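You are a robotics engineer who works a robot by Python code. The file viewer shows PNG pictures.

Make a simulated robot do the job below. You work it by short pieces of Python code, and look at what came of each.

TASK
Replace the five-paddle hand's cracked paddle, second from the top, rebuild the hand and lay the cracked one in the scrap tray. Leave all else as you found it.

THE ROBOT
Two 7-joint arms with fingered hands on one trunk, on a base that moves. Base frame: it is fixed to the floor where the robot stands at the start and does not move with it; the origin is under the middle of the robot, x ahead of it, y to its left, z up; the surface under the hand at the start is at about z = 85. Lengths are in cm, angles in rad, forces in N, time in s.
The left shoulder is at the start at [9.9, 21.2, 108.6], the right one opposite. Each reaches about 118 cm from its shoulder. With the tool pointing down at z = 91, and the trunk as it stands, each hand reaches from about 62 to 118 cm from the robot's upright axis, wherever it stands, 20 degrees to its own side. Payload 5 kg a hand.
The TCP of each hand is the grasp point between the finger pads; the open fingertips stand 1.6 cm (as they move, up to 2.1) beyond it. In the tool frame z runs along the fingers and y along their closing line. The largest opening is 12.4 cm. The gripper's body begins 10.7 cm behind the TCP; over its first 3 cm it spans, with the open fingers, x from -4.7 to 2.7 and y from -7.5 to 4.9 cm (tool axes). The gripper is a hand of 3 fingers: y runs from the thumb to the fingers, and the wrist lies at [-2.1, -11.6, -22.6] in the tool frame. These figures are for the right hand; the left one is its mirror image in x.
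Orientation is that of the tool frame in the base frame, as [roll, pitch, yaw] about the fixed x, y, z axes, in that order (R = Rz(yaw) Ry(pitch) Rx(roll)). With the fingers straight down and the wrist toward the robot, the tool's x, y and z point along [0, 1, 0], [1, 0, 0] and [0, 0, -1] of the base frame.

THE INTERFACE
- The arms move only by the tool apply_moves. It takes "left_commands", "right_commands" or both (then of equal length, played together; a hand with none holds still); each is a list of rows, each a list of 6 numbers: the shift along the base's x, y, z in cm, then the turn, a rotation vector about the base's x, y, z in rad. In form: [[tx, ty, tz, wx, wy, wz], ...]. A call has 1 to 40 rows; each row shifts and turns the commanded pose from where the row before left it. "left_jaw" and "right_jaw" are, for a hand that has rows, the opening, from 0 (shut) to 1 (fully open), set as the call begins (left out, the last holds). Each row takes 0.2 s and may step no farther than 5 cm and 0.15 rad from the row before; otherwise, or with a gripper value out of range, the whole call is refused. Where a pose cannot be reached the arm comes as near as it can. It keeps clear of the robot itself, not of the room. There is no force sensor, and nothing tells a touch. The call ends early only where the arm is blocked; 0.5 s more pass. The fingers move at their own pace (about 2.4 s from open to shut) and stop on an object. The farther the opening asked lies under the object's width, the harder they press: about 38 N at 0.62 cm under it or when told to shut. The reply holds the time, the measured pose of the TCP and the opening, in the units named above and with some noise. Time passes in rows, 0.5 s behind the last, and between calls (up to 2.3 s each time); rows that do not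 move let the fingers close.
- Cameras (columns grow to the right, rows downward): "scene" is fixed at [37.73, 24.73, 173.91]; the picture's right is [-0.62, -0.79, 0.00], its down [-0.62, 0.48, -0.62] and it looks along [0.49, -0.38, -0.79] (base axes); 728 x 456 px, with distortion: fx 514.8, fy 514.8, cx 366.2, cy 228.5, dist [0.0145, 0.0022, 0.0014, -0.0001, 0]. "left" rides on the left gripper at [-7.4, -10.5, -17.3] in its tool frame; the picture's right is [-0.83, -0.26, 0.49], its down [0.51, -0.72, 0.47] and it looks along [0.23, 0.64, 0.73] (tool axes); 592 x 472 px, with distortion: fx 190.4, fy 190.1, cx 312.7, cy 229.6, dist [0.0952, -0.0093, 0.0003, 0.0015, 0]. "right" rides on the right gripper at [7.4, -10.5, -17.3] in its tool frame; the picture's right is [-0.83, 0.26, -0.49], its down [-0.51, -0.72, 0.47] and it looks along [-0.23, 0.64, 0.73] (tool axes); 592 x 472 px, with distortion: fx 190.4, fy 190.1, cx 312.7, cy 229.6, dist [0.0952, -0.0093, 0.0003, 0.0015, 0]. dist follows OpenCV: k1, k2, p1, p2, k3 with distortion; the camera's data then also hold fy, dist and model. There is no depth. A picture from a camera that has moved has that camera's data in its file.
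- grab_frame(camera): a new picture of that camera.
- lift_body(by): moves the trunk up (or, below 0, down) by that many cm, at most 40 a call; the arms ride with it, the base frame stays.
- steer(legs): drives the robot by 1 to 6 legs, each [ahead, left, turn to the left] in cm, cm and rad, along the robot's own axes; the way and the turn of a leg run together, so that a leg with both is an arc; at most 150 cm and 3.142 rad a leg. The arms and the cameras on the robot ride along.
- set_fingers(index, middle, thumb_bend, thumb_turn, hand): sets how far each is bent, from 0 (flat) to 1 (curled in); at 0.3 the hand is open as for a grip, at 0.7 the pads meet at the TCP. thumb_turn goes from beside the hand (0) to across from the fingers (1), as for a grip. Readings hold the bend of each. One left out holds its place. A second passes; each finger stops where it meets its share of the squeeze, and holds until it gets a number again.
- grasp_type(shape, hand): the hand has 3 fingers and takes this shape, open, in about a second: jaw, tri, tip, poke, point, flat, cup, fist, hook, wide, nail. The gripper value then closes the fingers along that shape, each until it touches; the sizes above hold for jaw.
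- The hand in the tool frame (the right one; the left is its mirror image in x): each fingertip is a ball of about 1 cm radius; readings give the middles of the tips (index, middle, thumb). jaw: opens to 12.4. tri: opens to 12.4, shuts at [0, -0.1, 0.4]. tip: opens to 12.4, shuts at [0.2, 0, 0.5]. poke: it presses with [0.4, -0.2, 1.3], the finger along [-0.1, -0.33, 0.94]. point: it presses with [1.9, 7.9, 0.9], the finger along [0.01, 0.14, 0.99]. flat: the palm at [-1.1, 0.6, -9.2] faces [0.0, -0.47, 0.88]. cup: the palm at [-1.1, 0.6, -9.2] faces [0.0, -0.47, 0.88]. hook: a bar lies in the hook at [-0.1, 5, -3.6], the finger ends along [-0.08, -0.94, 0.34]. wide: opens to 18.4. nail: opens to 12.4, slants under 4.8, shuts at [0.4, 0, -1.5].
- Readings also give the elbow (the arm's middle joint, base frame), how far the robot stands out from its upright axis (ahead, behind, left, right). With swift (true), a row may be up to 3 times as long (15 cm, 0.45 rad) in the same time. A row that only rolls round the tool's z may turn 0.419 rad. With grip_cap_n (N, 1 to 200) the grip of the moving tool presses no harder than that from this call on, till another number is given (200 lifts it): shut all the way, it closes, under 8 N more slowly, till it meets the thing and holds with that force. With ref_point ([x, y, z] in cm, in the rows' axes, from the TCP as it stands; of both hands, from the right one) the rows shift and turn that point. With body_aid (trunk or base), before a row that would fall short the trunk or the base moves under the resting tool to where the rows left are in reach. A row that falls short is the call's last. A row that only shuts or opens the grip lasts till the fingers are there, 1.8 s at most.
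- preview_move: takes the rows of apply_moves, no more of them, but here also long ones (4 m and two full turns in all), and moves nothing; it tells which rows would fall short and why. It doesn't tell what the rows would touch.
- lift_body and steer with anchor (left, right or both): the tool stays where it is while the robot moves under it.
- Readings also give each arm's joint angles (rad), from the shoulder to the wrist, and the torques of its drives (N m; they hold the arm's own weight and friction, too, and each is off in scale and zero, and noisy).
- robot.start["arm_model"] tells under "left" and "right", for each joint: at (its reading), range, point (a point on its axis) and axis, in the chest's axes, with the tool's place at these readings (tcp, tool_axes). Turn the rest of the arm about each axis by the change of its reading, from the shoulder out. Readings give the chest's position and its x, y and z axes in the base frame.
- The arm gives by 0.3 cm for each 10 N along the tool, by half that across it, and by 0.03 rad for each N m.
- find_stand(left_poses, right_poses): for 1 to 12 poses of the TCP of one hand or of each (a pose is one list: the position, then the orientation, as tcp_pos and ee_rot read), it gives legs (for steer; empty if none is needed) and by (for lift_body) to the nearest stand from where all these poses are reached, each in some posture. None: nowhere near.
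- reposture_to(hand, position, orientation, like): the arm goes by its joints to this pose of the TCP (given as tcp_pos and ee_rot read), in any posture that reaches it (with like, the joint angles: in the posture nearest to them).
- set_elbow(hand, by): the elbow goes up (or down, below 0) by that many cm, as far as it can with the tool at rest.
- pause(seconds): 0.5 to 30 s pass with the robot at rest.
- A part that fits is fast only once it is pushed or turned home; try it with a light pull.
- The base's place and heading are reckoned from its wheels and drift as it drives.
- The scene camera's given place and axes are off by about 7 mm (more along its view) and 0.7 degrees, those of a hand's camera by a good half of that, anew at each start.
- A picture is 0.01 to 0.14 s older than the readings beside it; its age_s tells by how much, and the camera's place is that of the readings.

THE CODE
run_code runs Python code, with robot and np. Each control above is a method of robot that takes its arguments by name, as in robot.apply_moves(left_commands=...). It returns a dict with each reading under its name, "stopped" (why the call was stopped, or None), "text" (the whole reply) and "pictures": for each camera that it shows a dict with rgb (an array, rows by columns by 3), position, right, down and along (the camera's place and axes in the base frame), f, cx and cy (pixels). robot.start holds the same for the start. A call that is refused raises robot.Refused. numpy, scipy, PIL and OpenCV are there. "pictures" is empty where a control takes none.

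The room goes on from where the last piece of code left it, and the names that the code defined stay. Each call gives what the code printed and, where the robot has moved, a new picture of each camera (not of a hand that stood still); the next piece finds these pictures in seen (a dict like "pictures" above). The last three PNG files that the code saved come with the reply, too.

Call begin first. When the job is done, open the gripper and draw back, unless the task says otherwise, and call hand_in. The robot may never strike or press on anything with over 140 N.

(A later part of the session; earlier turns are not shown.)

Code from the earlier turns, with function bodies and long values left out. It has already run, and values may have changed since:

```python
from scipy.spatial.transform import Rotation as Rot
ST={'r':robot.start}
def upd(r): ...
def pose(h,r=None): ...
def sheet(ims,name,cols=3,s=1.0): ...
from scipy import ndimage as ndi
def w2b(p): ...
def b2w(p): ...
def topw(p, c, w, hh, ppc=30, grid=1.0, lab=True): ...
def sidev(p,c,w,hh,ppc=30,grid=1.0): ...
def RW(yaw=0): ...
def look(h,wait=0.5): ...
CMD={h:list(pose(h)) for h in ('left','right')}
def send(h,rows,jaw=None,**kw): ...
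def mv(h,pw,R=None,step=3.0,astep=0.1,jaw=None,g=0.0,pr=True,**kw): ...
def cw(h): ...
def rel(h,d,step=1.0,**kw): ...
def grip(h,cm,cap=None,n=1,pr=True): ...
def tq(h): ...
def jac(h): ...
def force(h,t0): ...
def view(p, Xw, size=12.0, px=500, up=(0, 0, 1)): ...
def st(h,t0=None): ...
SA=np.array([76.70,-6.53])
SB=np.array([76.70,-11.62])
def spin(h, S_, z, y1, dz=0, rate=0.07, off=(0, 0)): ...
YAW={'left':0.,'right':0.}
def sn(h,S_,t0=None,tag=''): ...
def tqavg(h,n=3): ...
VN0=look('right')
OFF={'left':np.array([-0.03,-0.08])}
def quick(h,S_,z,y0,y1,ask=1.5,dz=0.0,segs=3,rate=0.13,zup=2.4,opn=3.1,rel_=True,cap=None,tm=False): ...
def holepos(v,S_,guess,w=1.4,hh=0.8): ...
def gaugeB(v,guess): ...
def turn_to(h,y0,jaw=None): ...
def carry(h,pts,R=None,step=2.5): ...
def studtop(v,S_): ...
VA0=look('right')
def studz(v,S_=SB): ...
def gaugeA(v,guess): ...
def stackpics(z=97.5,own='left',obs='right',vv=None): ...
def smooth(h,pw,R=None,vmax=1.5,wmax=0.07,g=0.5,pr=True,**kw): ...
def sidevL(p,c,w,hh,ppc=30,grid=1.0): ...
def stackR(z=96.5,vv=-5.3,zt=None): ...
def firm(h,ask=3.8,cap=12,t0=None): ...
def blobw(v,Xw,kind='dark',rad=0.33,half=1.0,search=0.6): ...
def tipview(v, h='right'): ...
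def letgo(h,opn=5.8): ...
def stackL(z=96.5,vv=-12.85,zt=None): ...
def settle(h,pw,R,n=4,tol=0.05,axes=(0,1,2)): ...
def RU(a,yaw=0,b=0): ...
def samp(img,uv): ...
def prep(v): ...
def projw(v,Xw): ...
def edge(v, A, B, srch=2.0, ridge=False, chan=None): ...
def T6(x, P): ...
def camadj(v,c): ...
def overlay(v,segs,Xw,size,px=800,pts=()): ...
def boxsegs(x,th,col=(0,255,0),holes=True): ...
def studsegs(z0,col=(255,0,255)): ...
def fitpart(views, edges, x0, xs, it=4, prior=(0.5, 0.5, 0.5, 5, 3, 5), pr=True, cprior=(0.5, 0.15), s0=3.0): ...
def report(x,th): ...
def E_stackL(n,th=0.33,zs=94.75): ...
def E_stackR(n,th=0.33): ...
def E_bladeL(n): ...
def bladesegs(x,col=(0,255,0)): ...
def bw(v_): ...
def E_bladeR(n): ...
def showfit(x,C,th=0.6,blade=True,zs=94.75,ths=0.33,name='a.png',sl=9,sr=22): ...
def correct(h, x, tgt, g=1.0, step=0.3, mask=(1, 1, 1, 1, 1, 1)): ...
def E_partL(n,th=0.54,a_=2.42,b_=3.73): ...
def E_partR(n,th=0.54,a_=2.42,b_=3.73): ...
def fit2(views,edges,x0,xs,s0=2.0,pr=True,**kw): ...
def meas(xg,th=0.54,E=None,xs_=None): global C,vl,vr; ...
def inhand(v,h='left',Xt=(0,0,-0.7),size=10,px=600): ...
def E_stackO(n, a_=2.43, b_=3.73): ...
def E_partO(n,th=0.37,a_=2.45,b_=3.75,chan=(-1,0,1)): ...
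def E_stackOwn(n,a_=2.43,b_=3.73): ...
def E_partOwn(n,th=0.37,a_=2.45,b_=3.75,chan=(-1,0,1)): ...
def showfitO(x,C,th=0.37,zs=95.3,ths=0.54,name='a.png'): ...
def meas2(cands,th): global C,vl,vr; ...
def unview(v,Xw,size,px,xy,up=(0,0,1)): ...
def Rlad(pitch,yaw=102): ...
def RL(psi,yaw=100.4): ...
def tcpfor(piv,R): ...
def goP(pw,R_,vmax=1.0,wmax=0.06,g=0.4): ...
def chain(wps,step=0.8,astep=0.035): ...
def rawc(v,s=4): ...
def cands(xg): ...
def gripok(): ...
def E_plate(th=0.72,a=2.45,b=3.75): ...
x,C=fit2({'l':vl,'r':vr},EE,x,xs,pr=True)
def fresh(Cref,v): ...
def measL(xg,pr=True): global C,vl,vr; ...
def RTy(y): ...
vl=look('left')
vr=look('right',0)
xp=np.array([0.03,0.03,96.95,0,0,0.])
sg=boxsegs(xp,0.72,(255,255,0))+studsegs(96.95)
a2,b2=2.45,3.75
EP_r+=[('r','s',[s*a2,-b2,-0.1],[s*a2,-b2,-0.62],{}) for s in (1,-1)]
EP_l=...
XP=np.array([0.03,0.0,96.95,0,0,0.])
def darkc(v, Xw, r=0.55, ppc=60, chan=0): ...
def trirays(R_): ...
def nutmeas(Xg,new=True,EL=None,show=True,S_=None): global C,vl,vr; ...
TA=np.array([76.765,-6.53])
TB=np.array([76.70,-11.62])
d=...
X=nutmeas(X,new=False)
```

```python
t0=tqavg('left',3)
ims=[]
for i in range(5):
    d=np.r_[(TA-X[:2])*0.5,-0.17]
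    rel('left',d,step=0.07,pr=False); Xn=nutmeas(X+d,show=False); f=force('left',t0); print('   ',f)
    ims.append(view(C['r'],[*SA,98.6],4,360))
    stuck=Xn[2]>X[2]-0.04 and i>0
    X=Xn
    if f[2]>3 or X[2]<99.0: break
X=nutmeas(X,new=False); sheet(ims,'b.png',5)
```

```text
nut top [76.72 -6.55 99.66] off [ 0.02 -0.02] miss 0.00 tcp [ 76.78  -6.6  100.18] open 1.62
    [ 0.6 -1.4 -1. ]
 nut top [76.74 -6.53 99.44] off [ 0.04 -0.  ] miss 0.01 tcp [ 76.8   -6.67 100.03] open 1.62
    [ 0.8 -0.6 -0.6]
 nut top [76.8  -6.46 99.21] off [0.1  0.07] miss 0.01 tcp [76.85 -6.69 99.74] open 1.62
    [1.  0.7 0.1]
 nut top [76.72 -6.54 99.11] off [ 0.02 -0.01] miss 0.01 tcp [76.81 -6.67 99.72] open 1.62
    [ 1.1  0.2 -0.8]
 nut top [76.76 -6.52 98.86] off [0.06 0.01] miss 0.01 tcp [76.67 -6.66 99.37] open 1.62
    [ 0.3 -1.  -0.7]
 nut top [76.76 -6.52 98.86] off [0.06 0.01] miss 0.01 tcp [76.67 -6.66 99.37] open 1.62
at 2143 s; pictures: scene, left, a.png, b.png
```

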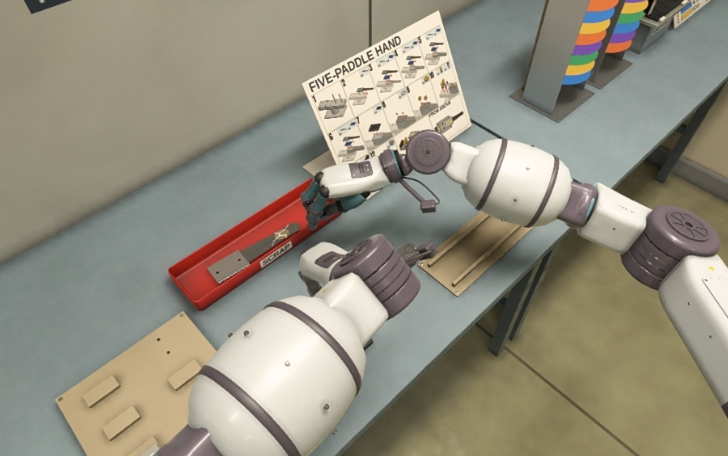

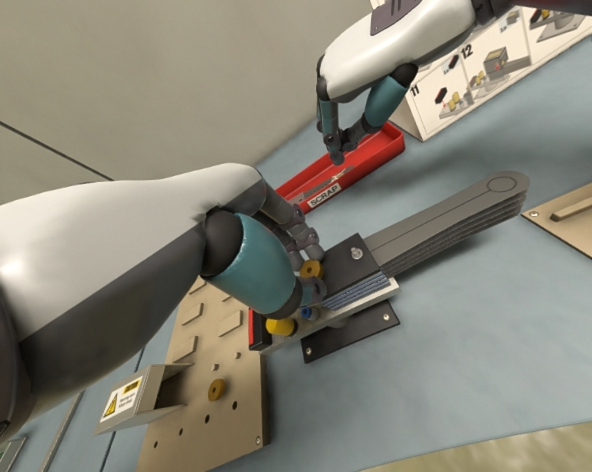

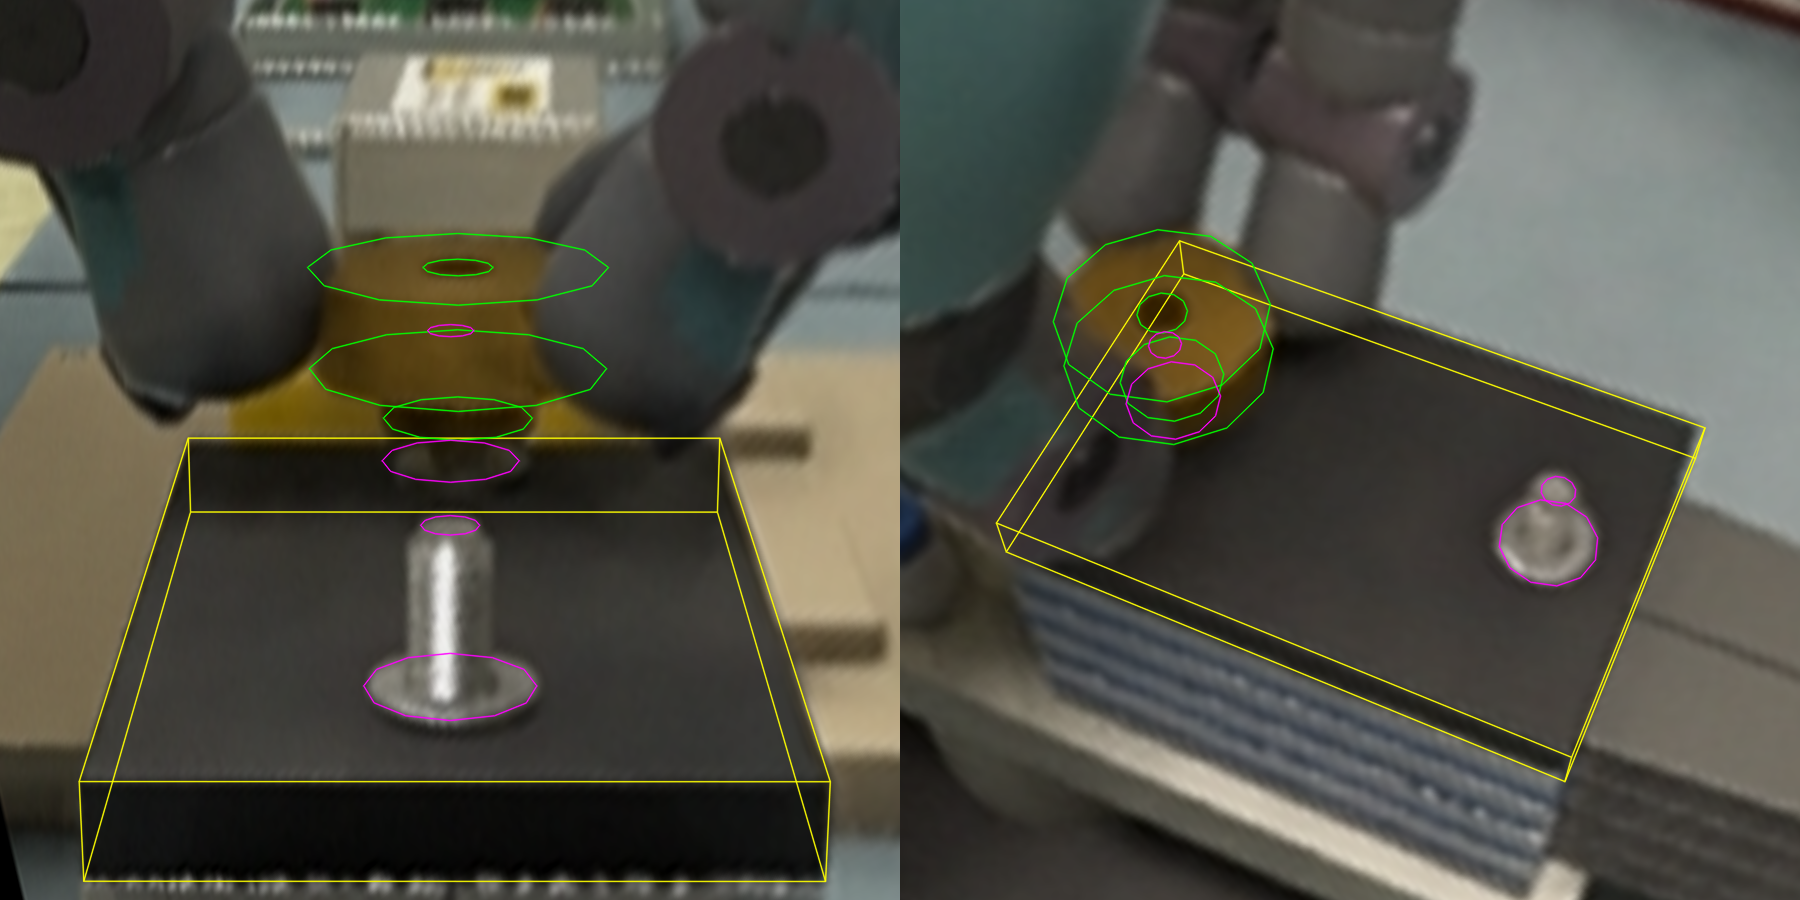

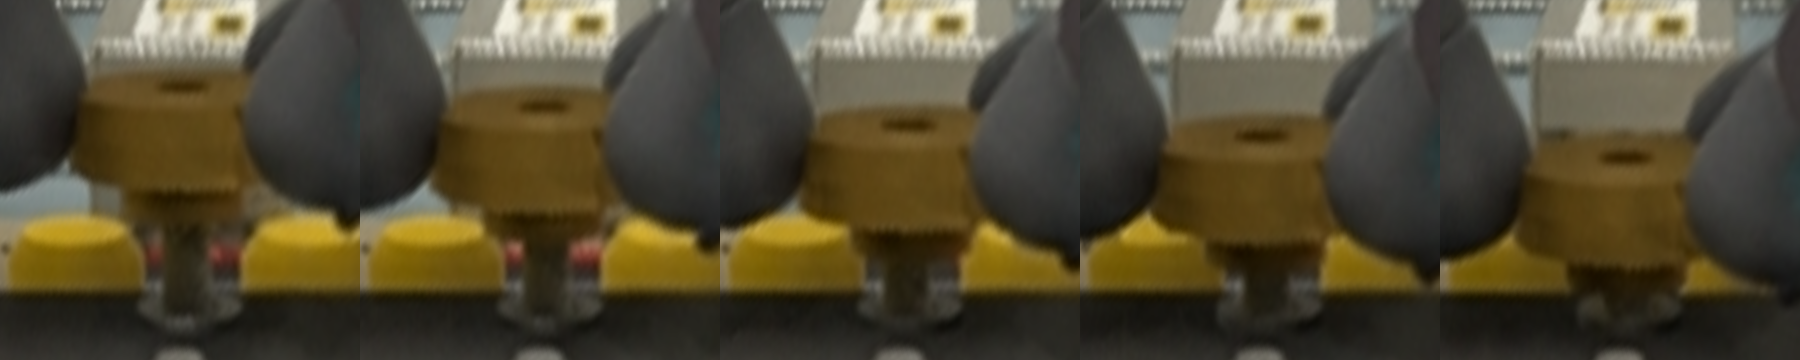

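```python
for i in range(2):
    d=np.r_[(TA-X[:2])*0.5,-0.1]
    rel('left',d,step=0.05,pr=False); X=nutmeas(X,show=False); f=force('left',t0); print('   ',f, cw('left').round(2))
    if f[2]>1.5: break
st('left',t0)
X=nutmeas(X,new=False)
```

```text
nut top [76.74 -6.5  98.77] off [0.04 0.03] miss 0.04 tcp [76.78 -6.65 99.35] open 1.62
    [ 0.1 -0.3 -0.3] [76.85 -6.65 99.41]
 nut top [76.76 -6.49 98.76] off [0.06 0.04] miss 0.03 tcp [76.8  -6.62 99.35] open 1.62
    [ 0.  -1.2  0.6] [76.87 -6.66 99.31]
  t 2151.0 tcp [76.8  -6.62 99.35] open 1.62 tips [[78.3, -7.9, 98.91], [78.47, -5.41, 98.95], [74.75, -6.72, 98.84]] [ 0.  -1.2  0.6]
 nut top [76.76 -6.49 98.76] off [0.06 0.04] miss 0.03 tcp [76.8  -6.62 99.35] open 1.62
at 2152 s; pictures: scene, a.png
```

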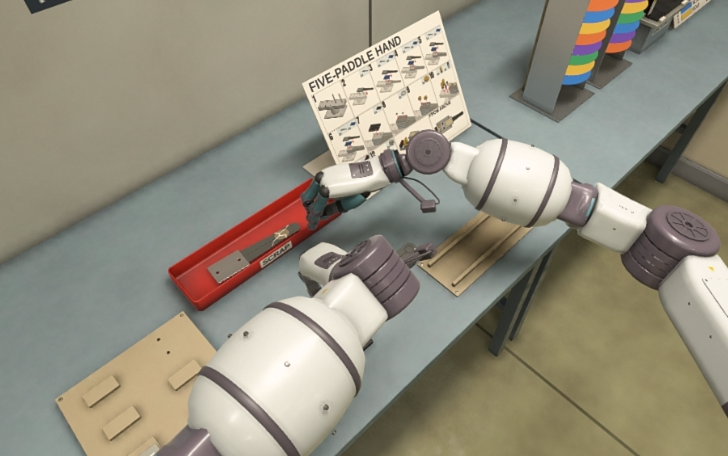

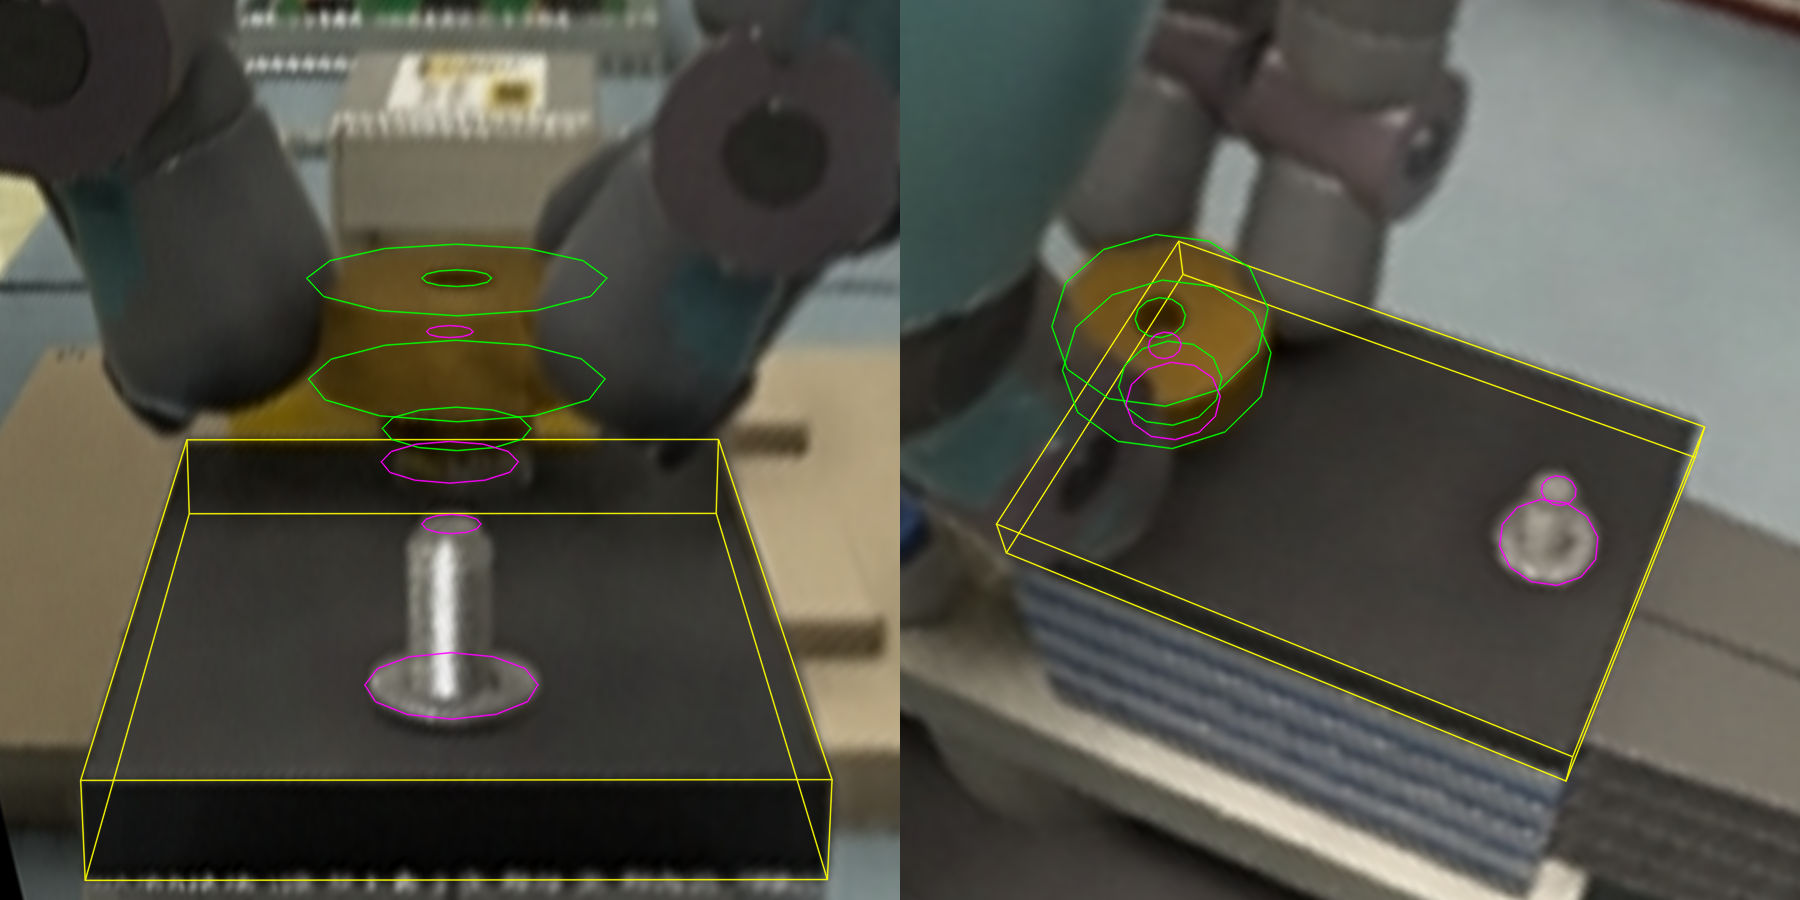

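```python
grip('left',3.1,cap=200,pr=False); rel('left',[0,0,2.2],step=1.1,pr=False)
mv('left',[*SA,101.6],RW(0),pr=False); YAW['left']=0
def nuth(S_,zg):
    global vr,Cr
    vr=look('right',0.5)
    _,C_=fitpart({'r':vr},[e for e in EP_r],XP,XP,s0=3.0,pr=False,it=3,cprior=(0.25,0.15)); Cr=C_['r']
    X=np.array([*S_,zg])
    for i in range(2):
        o,d=darkc(Cr,X); X=o+d*(S_[1]-o[1])/d[1]
    return X.round(3)
h0=nuth(TA,98.76); print(h0); ims=[view(Cr,[*SA,98.2],4,450)]
quick('left',SA+[0.03,0],99.15,55,-145,ask=1.5,dz=-0.15)
h1=nuth(TA,98.7); print(h1); ims.append(view(Cr,[*SA,98.2],4,450))
sheet(ims,'b.png',4)
```

```text
[76.728 -6.53  98.755]
defl 0.19 shift [-0.    0.18] t 2174.2 tcp-cmd [ 0.14 -0.02 -0.18] rot [-0.1  0.2 -0.1] open 1.88 r [1.99 2.01 2.05] z [98.44 98.55 98.51] 
[76.72  -6.53  98.708]
at 2179 s; pictures: scene, left, b.png
```

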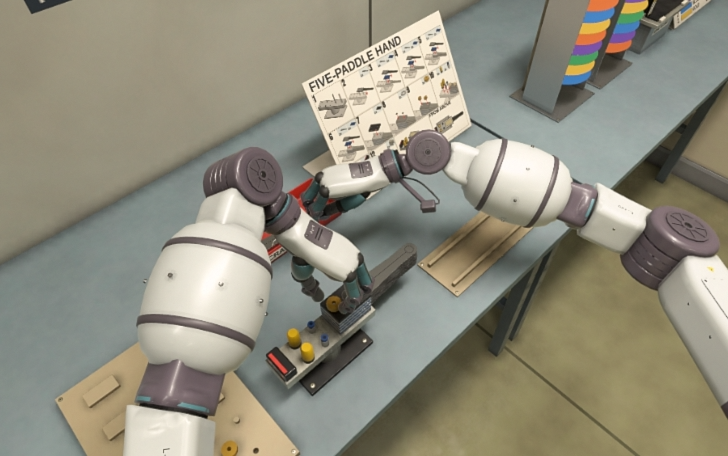

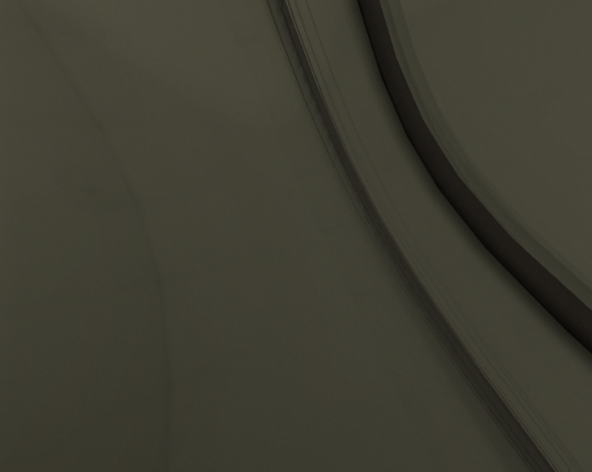

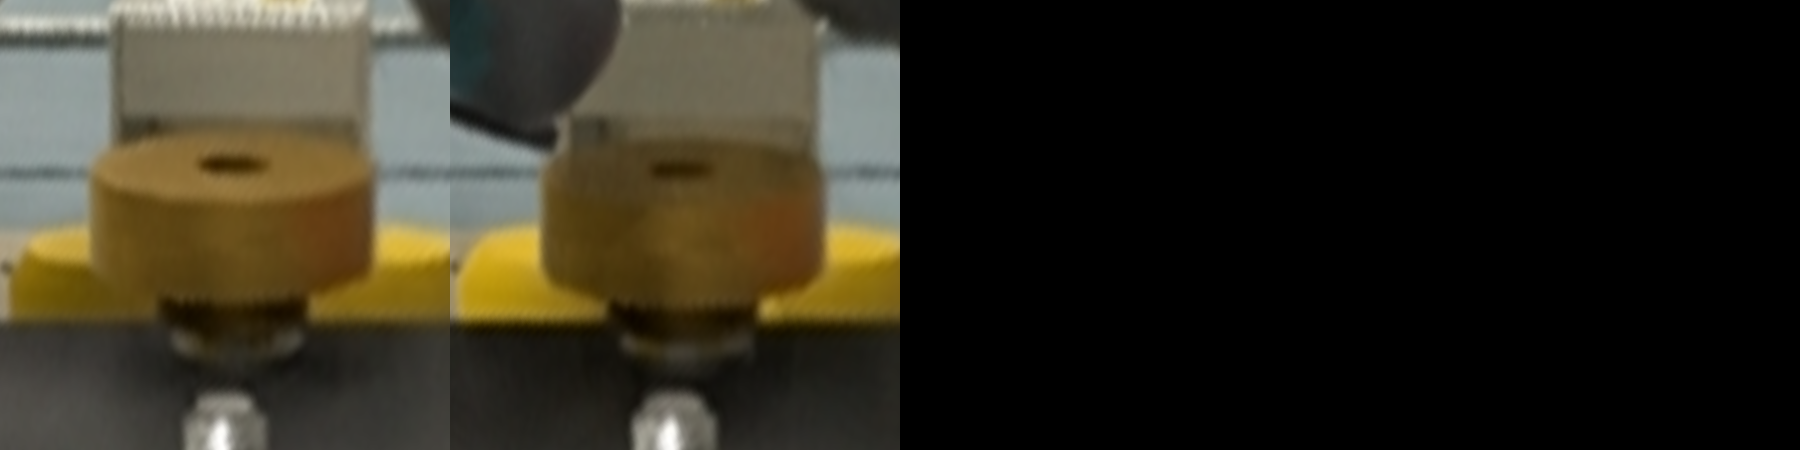

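```python
import time
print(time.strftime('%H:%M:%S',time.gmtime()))
hA=[98.755,98.708]; ims=[]
for k in range(3):
    z=hA[-1]+0.45
    if not quick('left',SA+[0.03,0.05],z,55,-115,ask=1.5,dz=-0.07): break
    h=nuth(TA,hA[-1]); hA.append(h[2]); print(h); ims.append(view(Cr,[*SA,98.2],4,450))
sheet(ims,'b.png',4)
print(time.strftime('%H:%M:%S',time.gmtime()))
```

```text
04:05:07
defl 0.14 shift [0.03 0.08] t 2194.7 tcp-cmd [0.03 0.04 0.06] rot [-0.1  0.2  0.1] open 1.83 r [2.02 2.11 1.89] z [98.73 98.77 98.88] 
[76.714 -6.53  98.662]
defl 0.13 shift [ 0.14 -0.01] t 2214.5 tcp-cmd [ 0.01 -0.04  0.02] rot [-0.3 -0.3 -0. ] open 1.86 r [2.19 2.13 2.  ] z [98.65 98.61 98.82] 
[76.698 -6.53  98.626]
defl 0.11 shift [ 0.03 -0.05] t 2233.9 tcp-cmd [ 0.   -0.    0.26] rot [-0.3  0.2 -0.1] open 1.74 r [2.04 2.2  1.94] z [98.84 99.   98.89] 
[76.718 -6.53  98.578]
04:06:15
at 2238 s; pictures: scene, left, b.png
```

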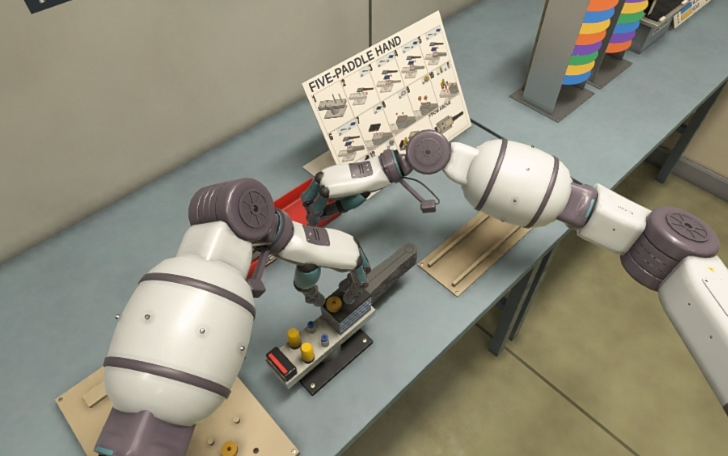

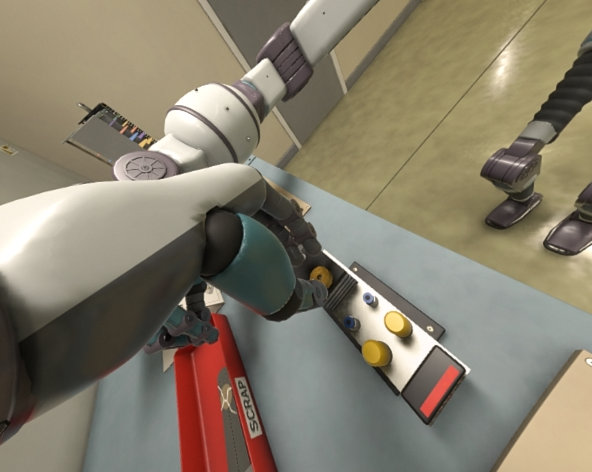

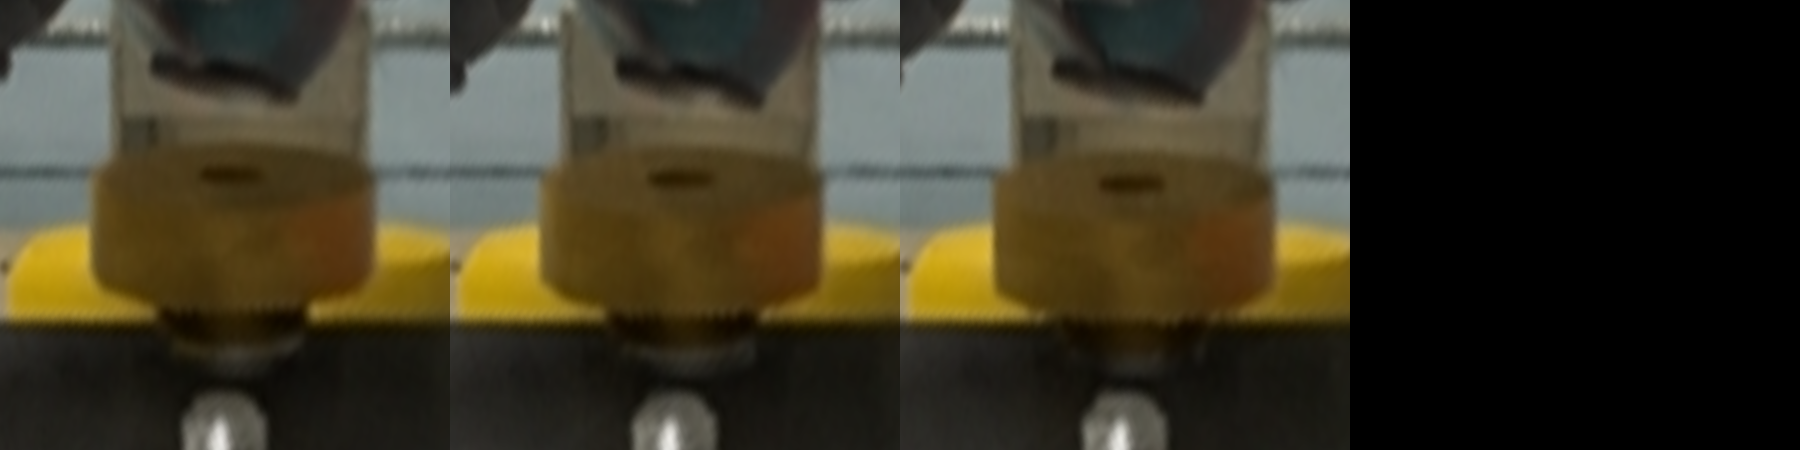

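```python
ims=[]
for k in range(4):
    z=max(hA[-1]+0.36,98.8)
    if not quick('left',SA+[0.05,0.03],z,55,-115,ask=1.5,dz=-0.05): break
    h=nuth(TA,hA[-1]); hA.append(h[2]); print(h); ims.append(view(Cr,[*SA,98.2],4,450))
    if hA[-2]-hA[-1]<0.02: break
sheet(ims,'b.png',4)
```

```text
defl 0.21 shift [-0.1   0.07] t 2253.8 tcp-cmd [0.1  0.11 0.4 ] rot [-0.4 -0.2  0.5] open 1.8 r [2.14 2.23 1.97] z [98.86 98.89 98.89] 
[76.753 -6.53  98.538]
defl 0.25 shift [0.14 0.  ] t 2273.6 tcp-cmd [0.2  0.14 0.14] rot [-0.2 -0.   0.6] open 1.75 r [1.95 2.22 2.02] z [98.47 98.52 98.62] 
[76.72  -6.53  98.505]
defl 0.16 shift [0.05 0.07] t 2293.2 tcp-cmd [0.13 0.11 0.25] rot [-0.1  0.2  0.2] open 1.79 r [2.   2.17 1.99] z [98.65 98.63 98.63] 
[76.754 -6.53  98.487]
at 2298 s; pictures: scene, left, b.png
```

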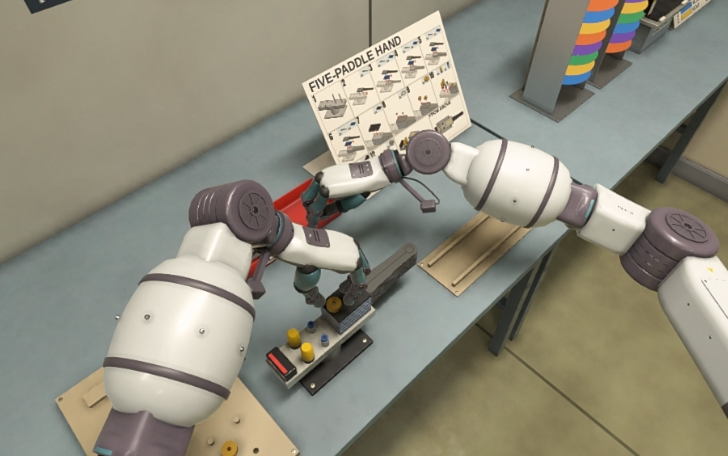

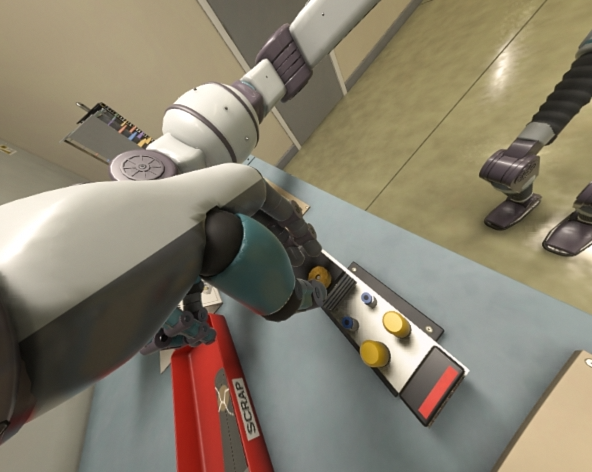

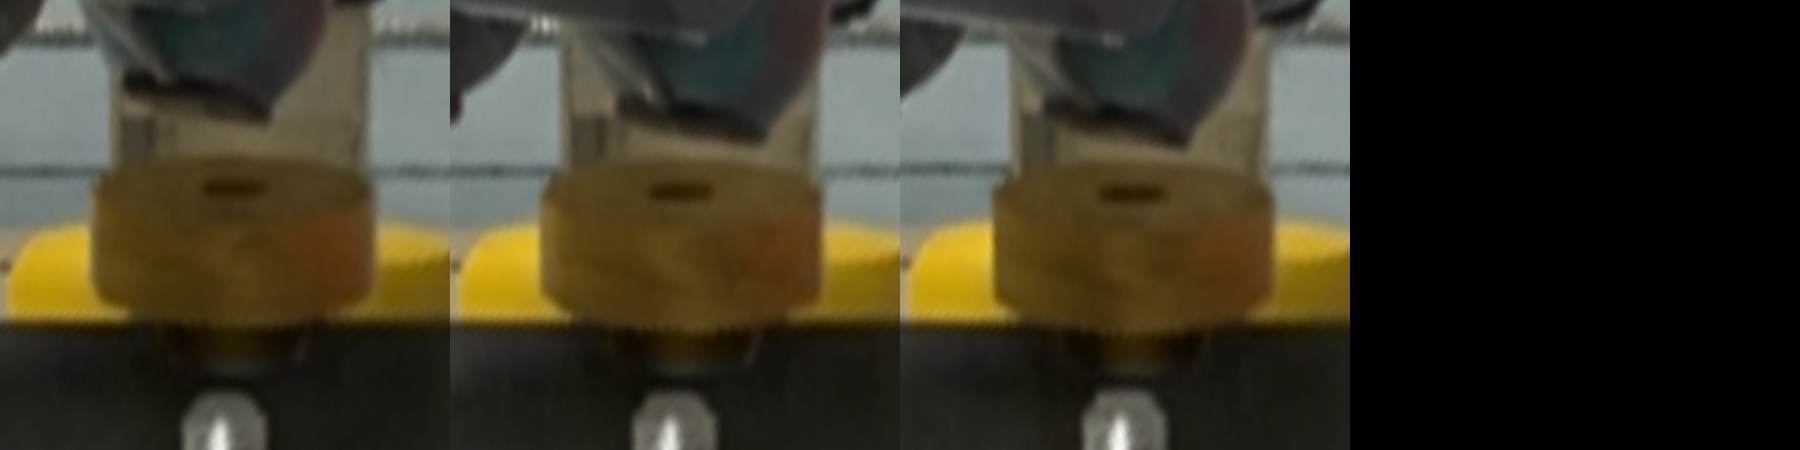

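```python
for nm in ('VN0','VA0'):
    v=globals()[nm]; print(nm,type(v), v['cam'] if isinstance(v,dict) else '', b2w(v['position']).round(2) if isinstance(v,dict) else '')
def nuthv(v,S_,zg):
    _,C_=fitpart({'r':v},[e for e in EP_r],XP,XP,s0=3.0,pr=False,it=3,cprior=(0.25,0.15)); c=C_['r']
    X=np.array([*S_,zg])
    for i in range(2):
        o,d=darkc(c,X); X=o+d*(S_[1]-o[1])/d[1]
    return X.round(3),c
ims=[]
for v in (VN0,VA0,vr):
    hb,c=nuthv(v,TB,98.4); ha,c=nuthv(v,TA,98.4); print(ha,hb); ims.append(sidev(c,[76.7,SA[1],97.6],5,5,120,grid=0.5))
sheet(ims,'b.png',3)
```

```text
VN0 <class 'dict'> right [ 76.86 -28.86 104.54]
VA0 <class 'dict'> right [ 76.86 -28.89 104.38]
[76.682 -6.53  98.516] [ 76.713 -11.62   98.543]
[76.693 -6.53  98.494] [ 76.277 -11.62   97.898]
[76.754 -6.53  98.487] [ 76.252 -11.62   98.378]
at 2298 s; pictures: b.png
```

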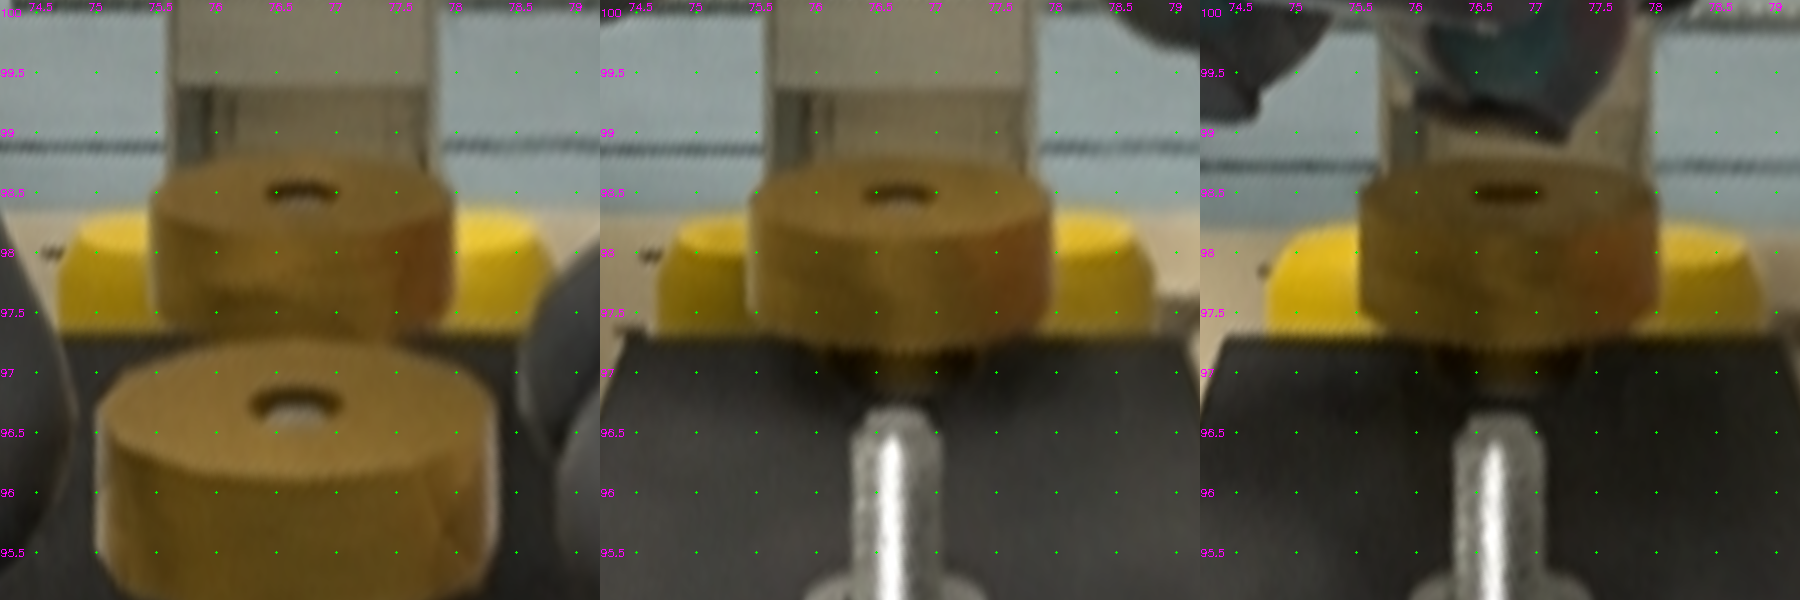

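```python
def zedge(c,A,B,**kw):
    A=np.array(A,float);B=np.array(B,float); uv,n,g,off=edge(c,A,B,srch=1.5,**kw)
    M=(A+B)/2; s=(projw(c,[M+[0,0,0.1]])[0]-projw(c,[M])[0])@n/0.1
    return M[2]+off/s
def fine(v,S_,zg=98.45):
    _,C_=fitpart({'r':v},EP_r,XP,XP,s0=3.0,pr=False,it=3,cprior=(0.25,0.15)); c=C_['r']; u,w=S_
    o=dict(far=zedge(c,[u-.35,w+1.26,zg],[u+.35,w+1.26,zg]),bot=np.mean([zedge(c,[u+s*.3,w-1.24,zg-.9],[u+s*.8,w-1.0,zg-.9]) for s in (1,-1)]),
      yel=np.mean([zedge(c,[76.7+s*2.1-.3,2.2,96],[76.7+s*2.1+.3,2.2,96]) for s in (1,-1)]),stud=zedge(c,[76.6,-11.45,98.3],[76.8,-11.45,98.3]))
    return {k:round(float(x),3) for k,x in o.items()},c
for v in (VN0,VA0,vr): print(fine(v,SA+[0.02,0])[0])
```

```text
{'far': 98.26, 'bot': 97.587, 'yel': 95.928, 'stud': 98.429}
{'far': 98.492, 'bot': 97.567, 'yel': 96.028, 'stud': 98.339}
{'far': 98.478, 'bot': 97.591, 'yel': 95.868, 'stud': 98.314}
at 2298 s; pictures: none, as the robot has not moved
```

```python
def wrench(h,t0,t1=None):
    J=jac(h); t1=tq(h) if t1 is None else t1
    w=np.linalg.lstsq(J.T,-(t1-t0),rcond=None)[0]; return b2w(w[:3]).round(1),b2w(w[3:]).round(2)
print(jac('left').round(2))
S2=SA+[0.05,0.03]+OFF['left']
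turn_to('left',40,jaw=3.1/12.4)
mv('left',[*S2,100.1],RW(40),step=1.3,g=0.4,pr=False); mv('left',[*S2,98.85],RW(40),step=0.6,pr=False)
t0=tqavg('left',2); sn('left',SA,t0,'open')
grip('left',1.3,cap=7,pr=False); sn('left',SA,t0,'cap7')
send('left',[[0]*6]*2,grip_cap_n=200); upd(robot.pause(seconds=0.5)); sn('left',SA,t0,'firm'); print(tq('left').round(2))
c=S2.copy()
for y in (25,10,-5,-20,-35,-50):
    spin('left',c,98.83,y,rate=0.07); sn('left',SA,None,str(y)); print('    tq',tq('left').round(2))
    d=b2w(pose('left')[0]-CMD['left'][0])[:2]; c=c+0.5*d
    rz=np.degrees(Rot.from_matrix(pose('left')[1]@CMD['left'][1].T).as_rotvec())[2]
    if rz>2.2 or ST['r']['left_opening']<1.35: break
vr=look('right'); o,c_=fine(vr,SA+[0.02,0]); print(o)
sheet([view(c_,[*SA,98.2],6,700)],'b.png',1)
```

```text
[[ 0.07  0.2   0.02 -0.39 -0.19  0.16 -0.05]
 [ 0.    0.66 -0.14 -0.21 -0.13 -0.19 -0.  ]
 [ 0.67  0.03  0.51 -0.05  0.11  0.05  0.01]
 [ 0.   -0.13 -0.86  0.19 -0.62 -0.73  0.2 ]
 [-1.    0.   -0.51 -0.11  0.76 -0.46  0.57]
 [ 0.    0.99 -0.11 -0.98 -0.21  0.51  0.8 ]]
open t 2307.8 tcp-cmd [0.07 0.08 0.1 ] rot [-0.2 -0.1  0.2] open 2.79 r [2.88 2.85 2.47] z [98.46 98.49 98.56] [ 0.4 -0.2 -0.5]
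cap7 t 2309.1 tcp-cmd [-0.14  0.01  0.04] rot [-0.2 -0.1  0.2] open 1.66 r [2.06 2.1  2.12] z [98.32 98.45 98.53] [ 0.3 -2.2 -0.2]
firm t 2311.1 tcp-cmd [-0.14  0.02  0.04] rot [-0.2 -0.1  0.2] open 1.49 r [2.03 1.93 1.96] z [98.42 98.5  98.49] [-0.2 -3.4 -1. ]
[43.23 -0.43 16.34 -4.36 -1.71 -0.91  0.35]
25 t 2312.7 tcp-cmd [-0.11  0.03  0.07] rot [0.4 0.2 0.4] open 1.48 r [2.07 1.86 1.95] z [98.42 98.63 98.53] 
    tq [42.7  -1.3  15.71 -5.2  -1.95 -0.5   0.46]
10 t 2314.2 tcp-cmd [-0.05  0.03  0.07] rot [0.5 0.1 0.4] open 1.52 r [2.08 1.84 1.95] z [98.32 98.51 98.53] 
    tq [41.02 -1.92 17.13 -5.14 -1.9  -0.35  0.33]
-5 t 2315.8 tcp-cmd [-0.06  0.    0.1 ] rot [ 0.  -0.   0.3] open 1.42 r [2.09 1.84 1.95] z [98.36 98.6  98.56] 
    tq [41.67 -3.59 18.63 -4.02 -1.28  0.33  0.36]
-20 t 2317.4 tcp-cmd [-0.03  0.    0.07] rot [ 0.  -0.   0.2] open 1.61 r [2.   1.95 2.  ] z [98.45 98.53 98.58] 
    tq [40.43 -5.66 19.08 -1.49 -0.92  0.78  0.38]
-35 t 2319.0 tcp-cmd [0.04 0.01 0.11] rot [-0.  -0.1  0.3] open 1.42 r [2.03 2.   1.92] z [98.49 98.57 98.55] 
    tq [39.64 -6.14 18.32 -2.16 -0.35  1.04  0.19]
-50 t 2321.2 tcp-cmd [0.12 0.04 0.12] rot [ 0.1 -0.2  0.4] open 1.52 r [2.03 2.1  1.76] z [98.5  98.59 98.62] 
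    tq [42.59 -5.07 20.43 -1.34  0.06  0.78  0.19]
{'far': 98.415, 'bot': 97.57, 'yel': 95.959, 'stud': 98.314}
at 2323 s; pictures: scene, left, b.png
```

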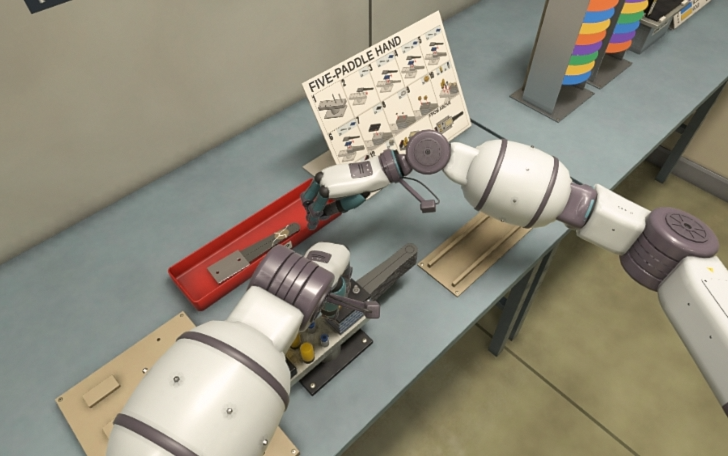

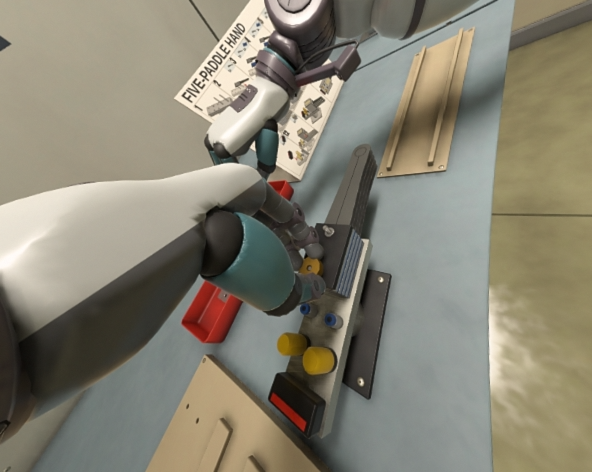

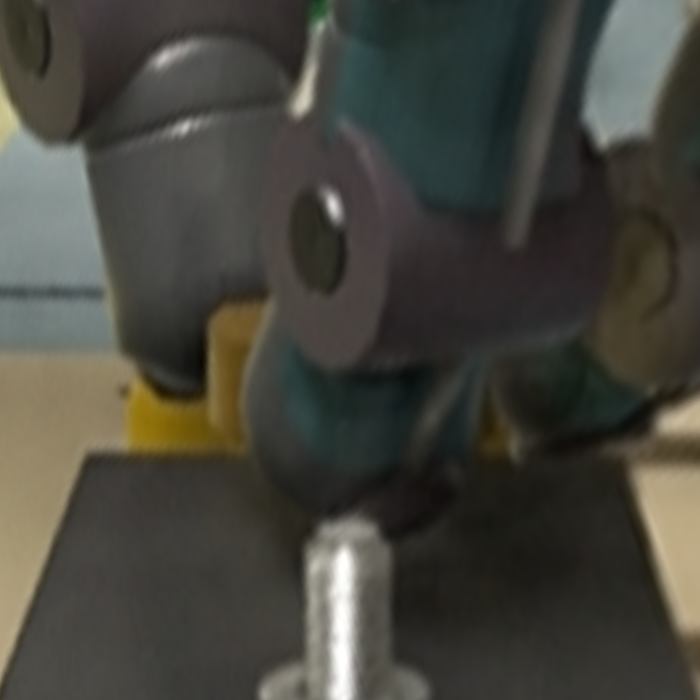

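```python
def clear_and_measure(S_,y=0,n=2):
    grip('left',3.1,cap=200,pr=False); rel('left',[0,0,2.4],step=1.2,pr=False)
    turn_to('left',y); mv('left',[*S_,102.5],RW(y),step=1.3,pr=False)
    out=[]
    for i in range(n):
        v=look('right',0.5); o,c_=fine(v,S_+np.array([0.02,0])); out.append(o)
    print(out); return v,c_
v1,c1=clear_and_measure(SA)
vl=look('left',0)
hb,c0=nuthv(VA0,TA,98.4)
sheet([sidev(c0,[76.7,SA[1],97.6],4,4,150,grid=0.5),sidev(c1,[76.7,SA[1],97.6],4,4,150,grid=0.5),topw(vl,[*SA,98.5],4,4,150,grid=0)],'b.png',3)
```

```text
[{'far': 98.491, 'bot': 97.574, 'yel': 95.908, 'stud': 98.309}, {'far': 98.487, 'bot': 97.575, 'yel': 95.901, 'stud': 98.307}]
at 2336 s; pictures: scene, left, b.png
```

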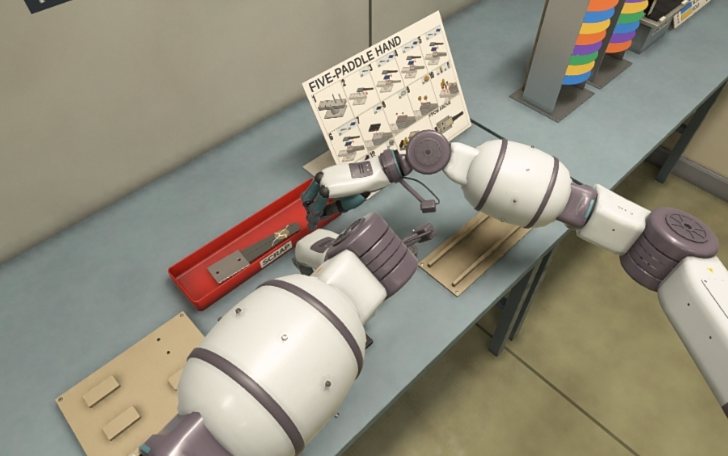

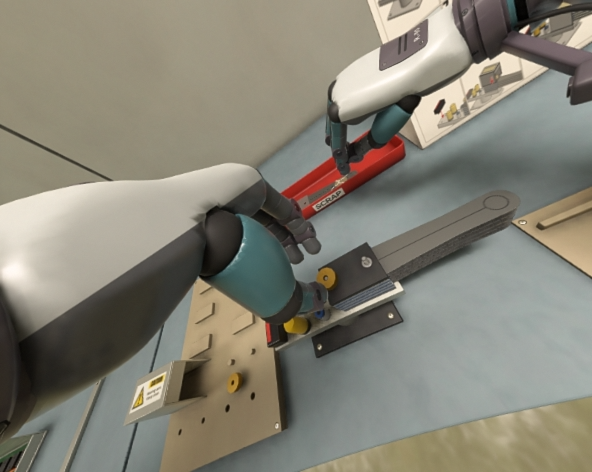

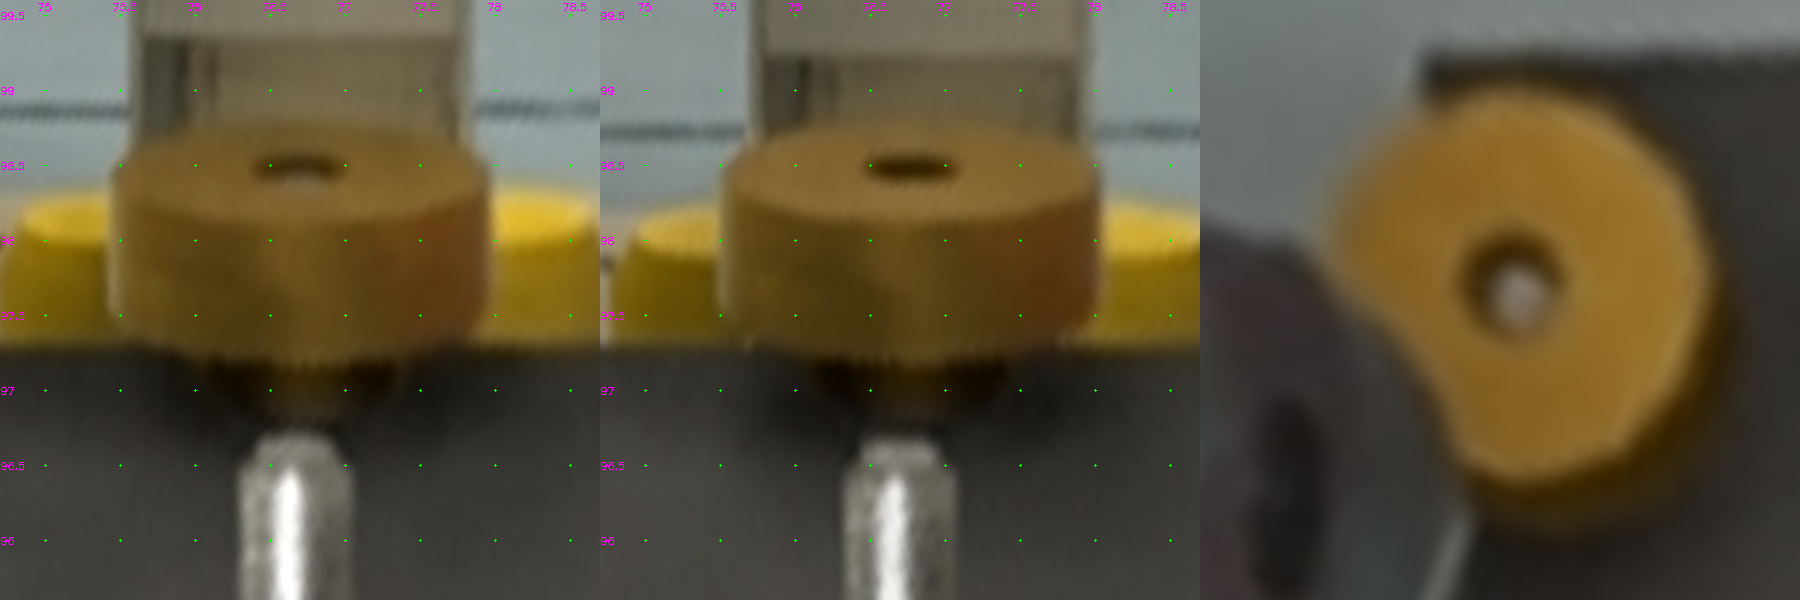

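```python
quick('left',SA+[0.03,0.03],98.8,55,-115,ask=1.3,dz=-0.03,segs=5,rate=0.1,cap=200,rel_=False)
v2,c2=clear_and_measure(SA)
vl2=look('left',0)
sheet([sidev(c0,[76.7,SA[1],97.6],4,4,150,grid=0.5),sidev(c1,[76.7,SA[1],97.6],4,4,150,grid=0.5),sidev(c2,[76.7,SA[1],97.6],4,4,150,grid=0.5),np.zeros((10,10,3),np.uint8),topw(vl,[*SA,98.5],4,4,150,grid=0),topw(vl2,[*SA,98.5],4,4,150,grid=0)],'b.png',3)
```

```text
defl 0.12 shift [0.17 0.  ] t 2354.3 tcp-cmd [ 0.12 -0.01  0.07] rot [-0.4  0.1  0.2] open 1.51 r [1.93 2.01 1.93] z [98.38 98.58 98.52] 
[{'far': 98.483, 'bot': 97.559, 'yel': 95.982, 'stud': 98.315}, {'far': 98.491, 'bot': 97.561, 'yel': 95.983, 'stud': 98.313}]
at 2366 s; pictures: scene, b.png
```

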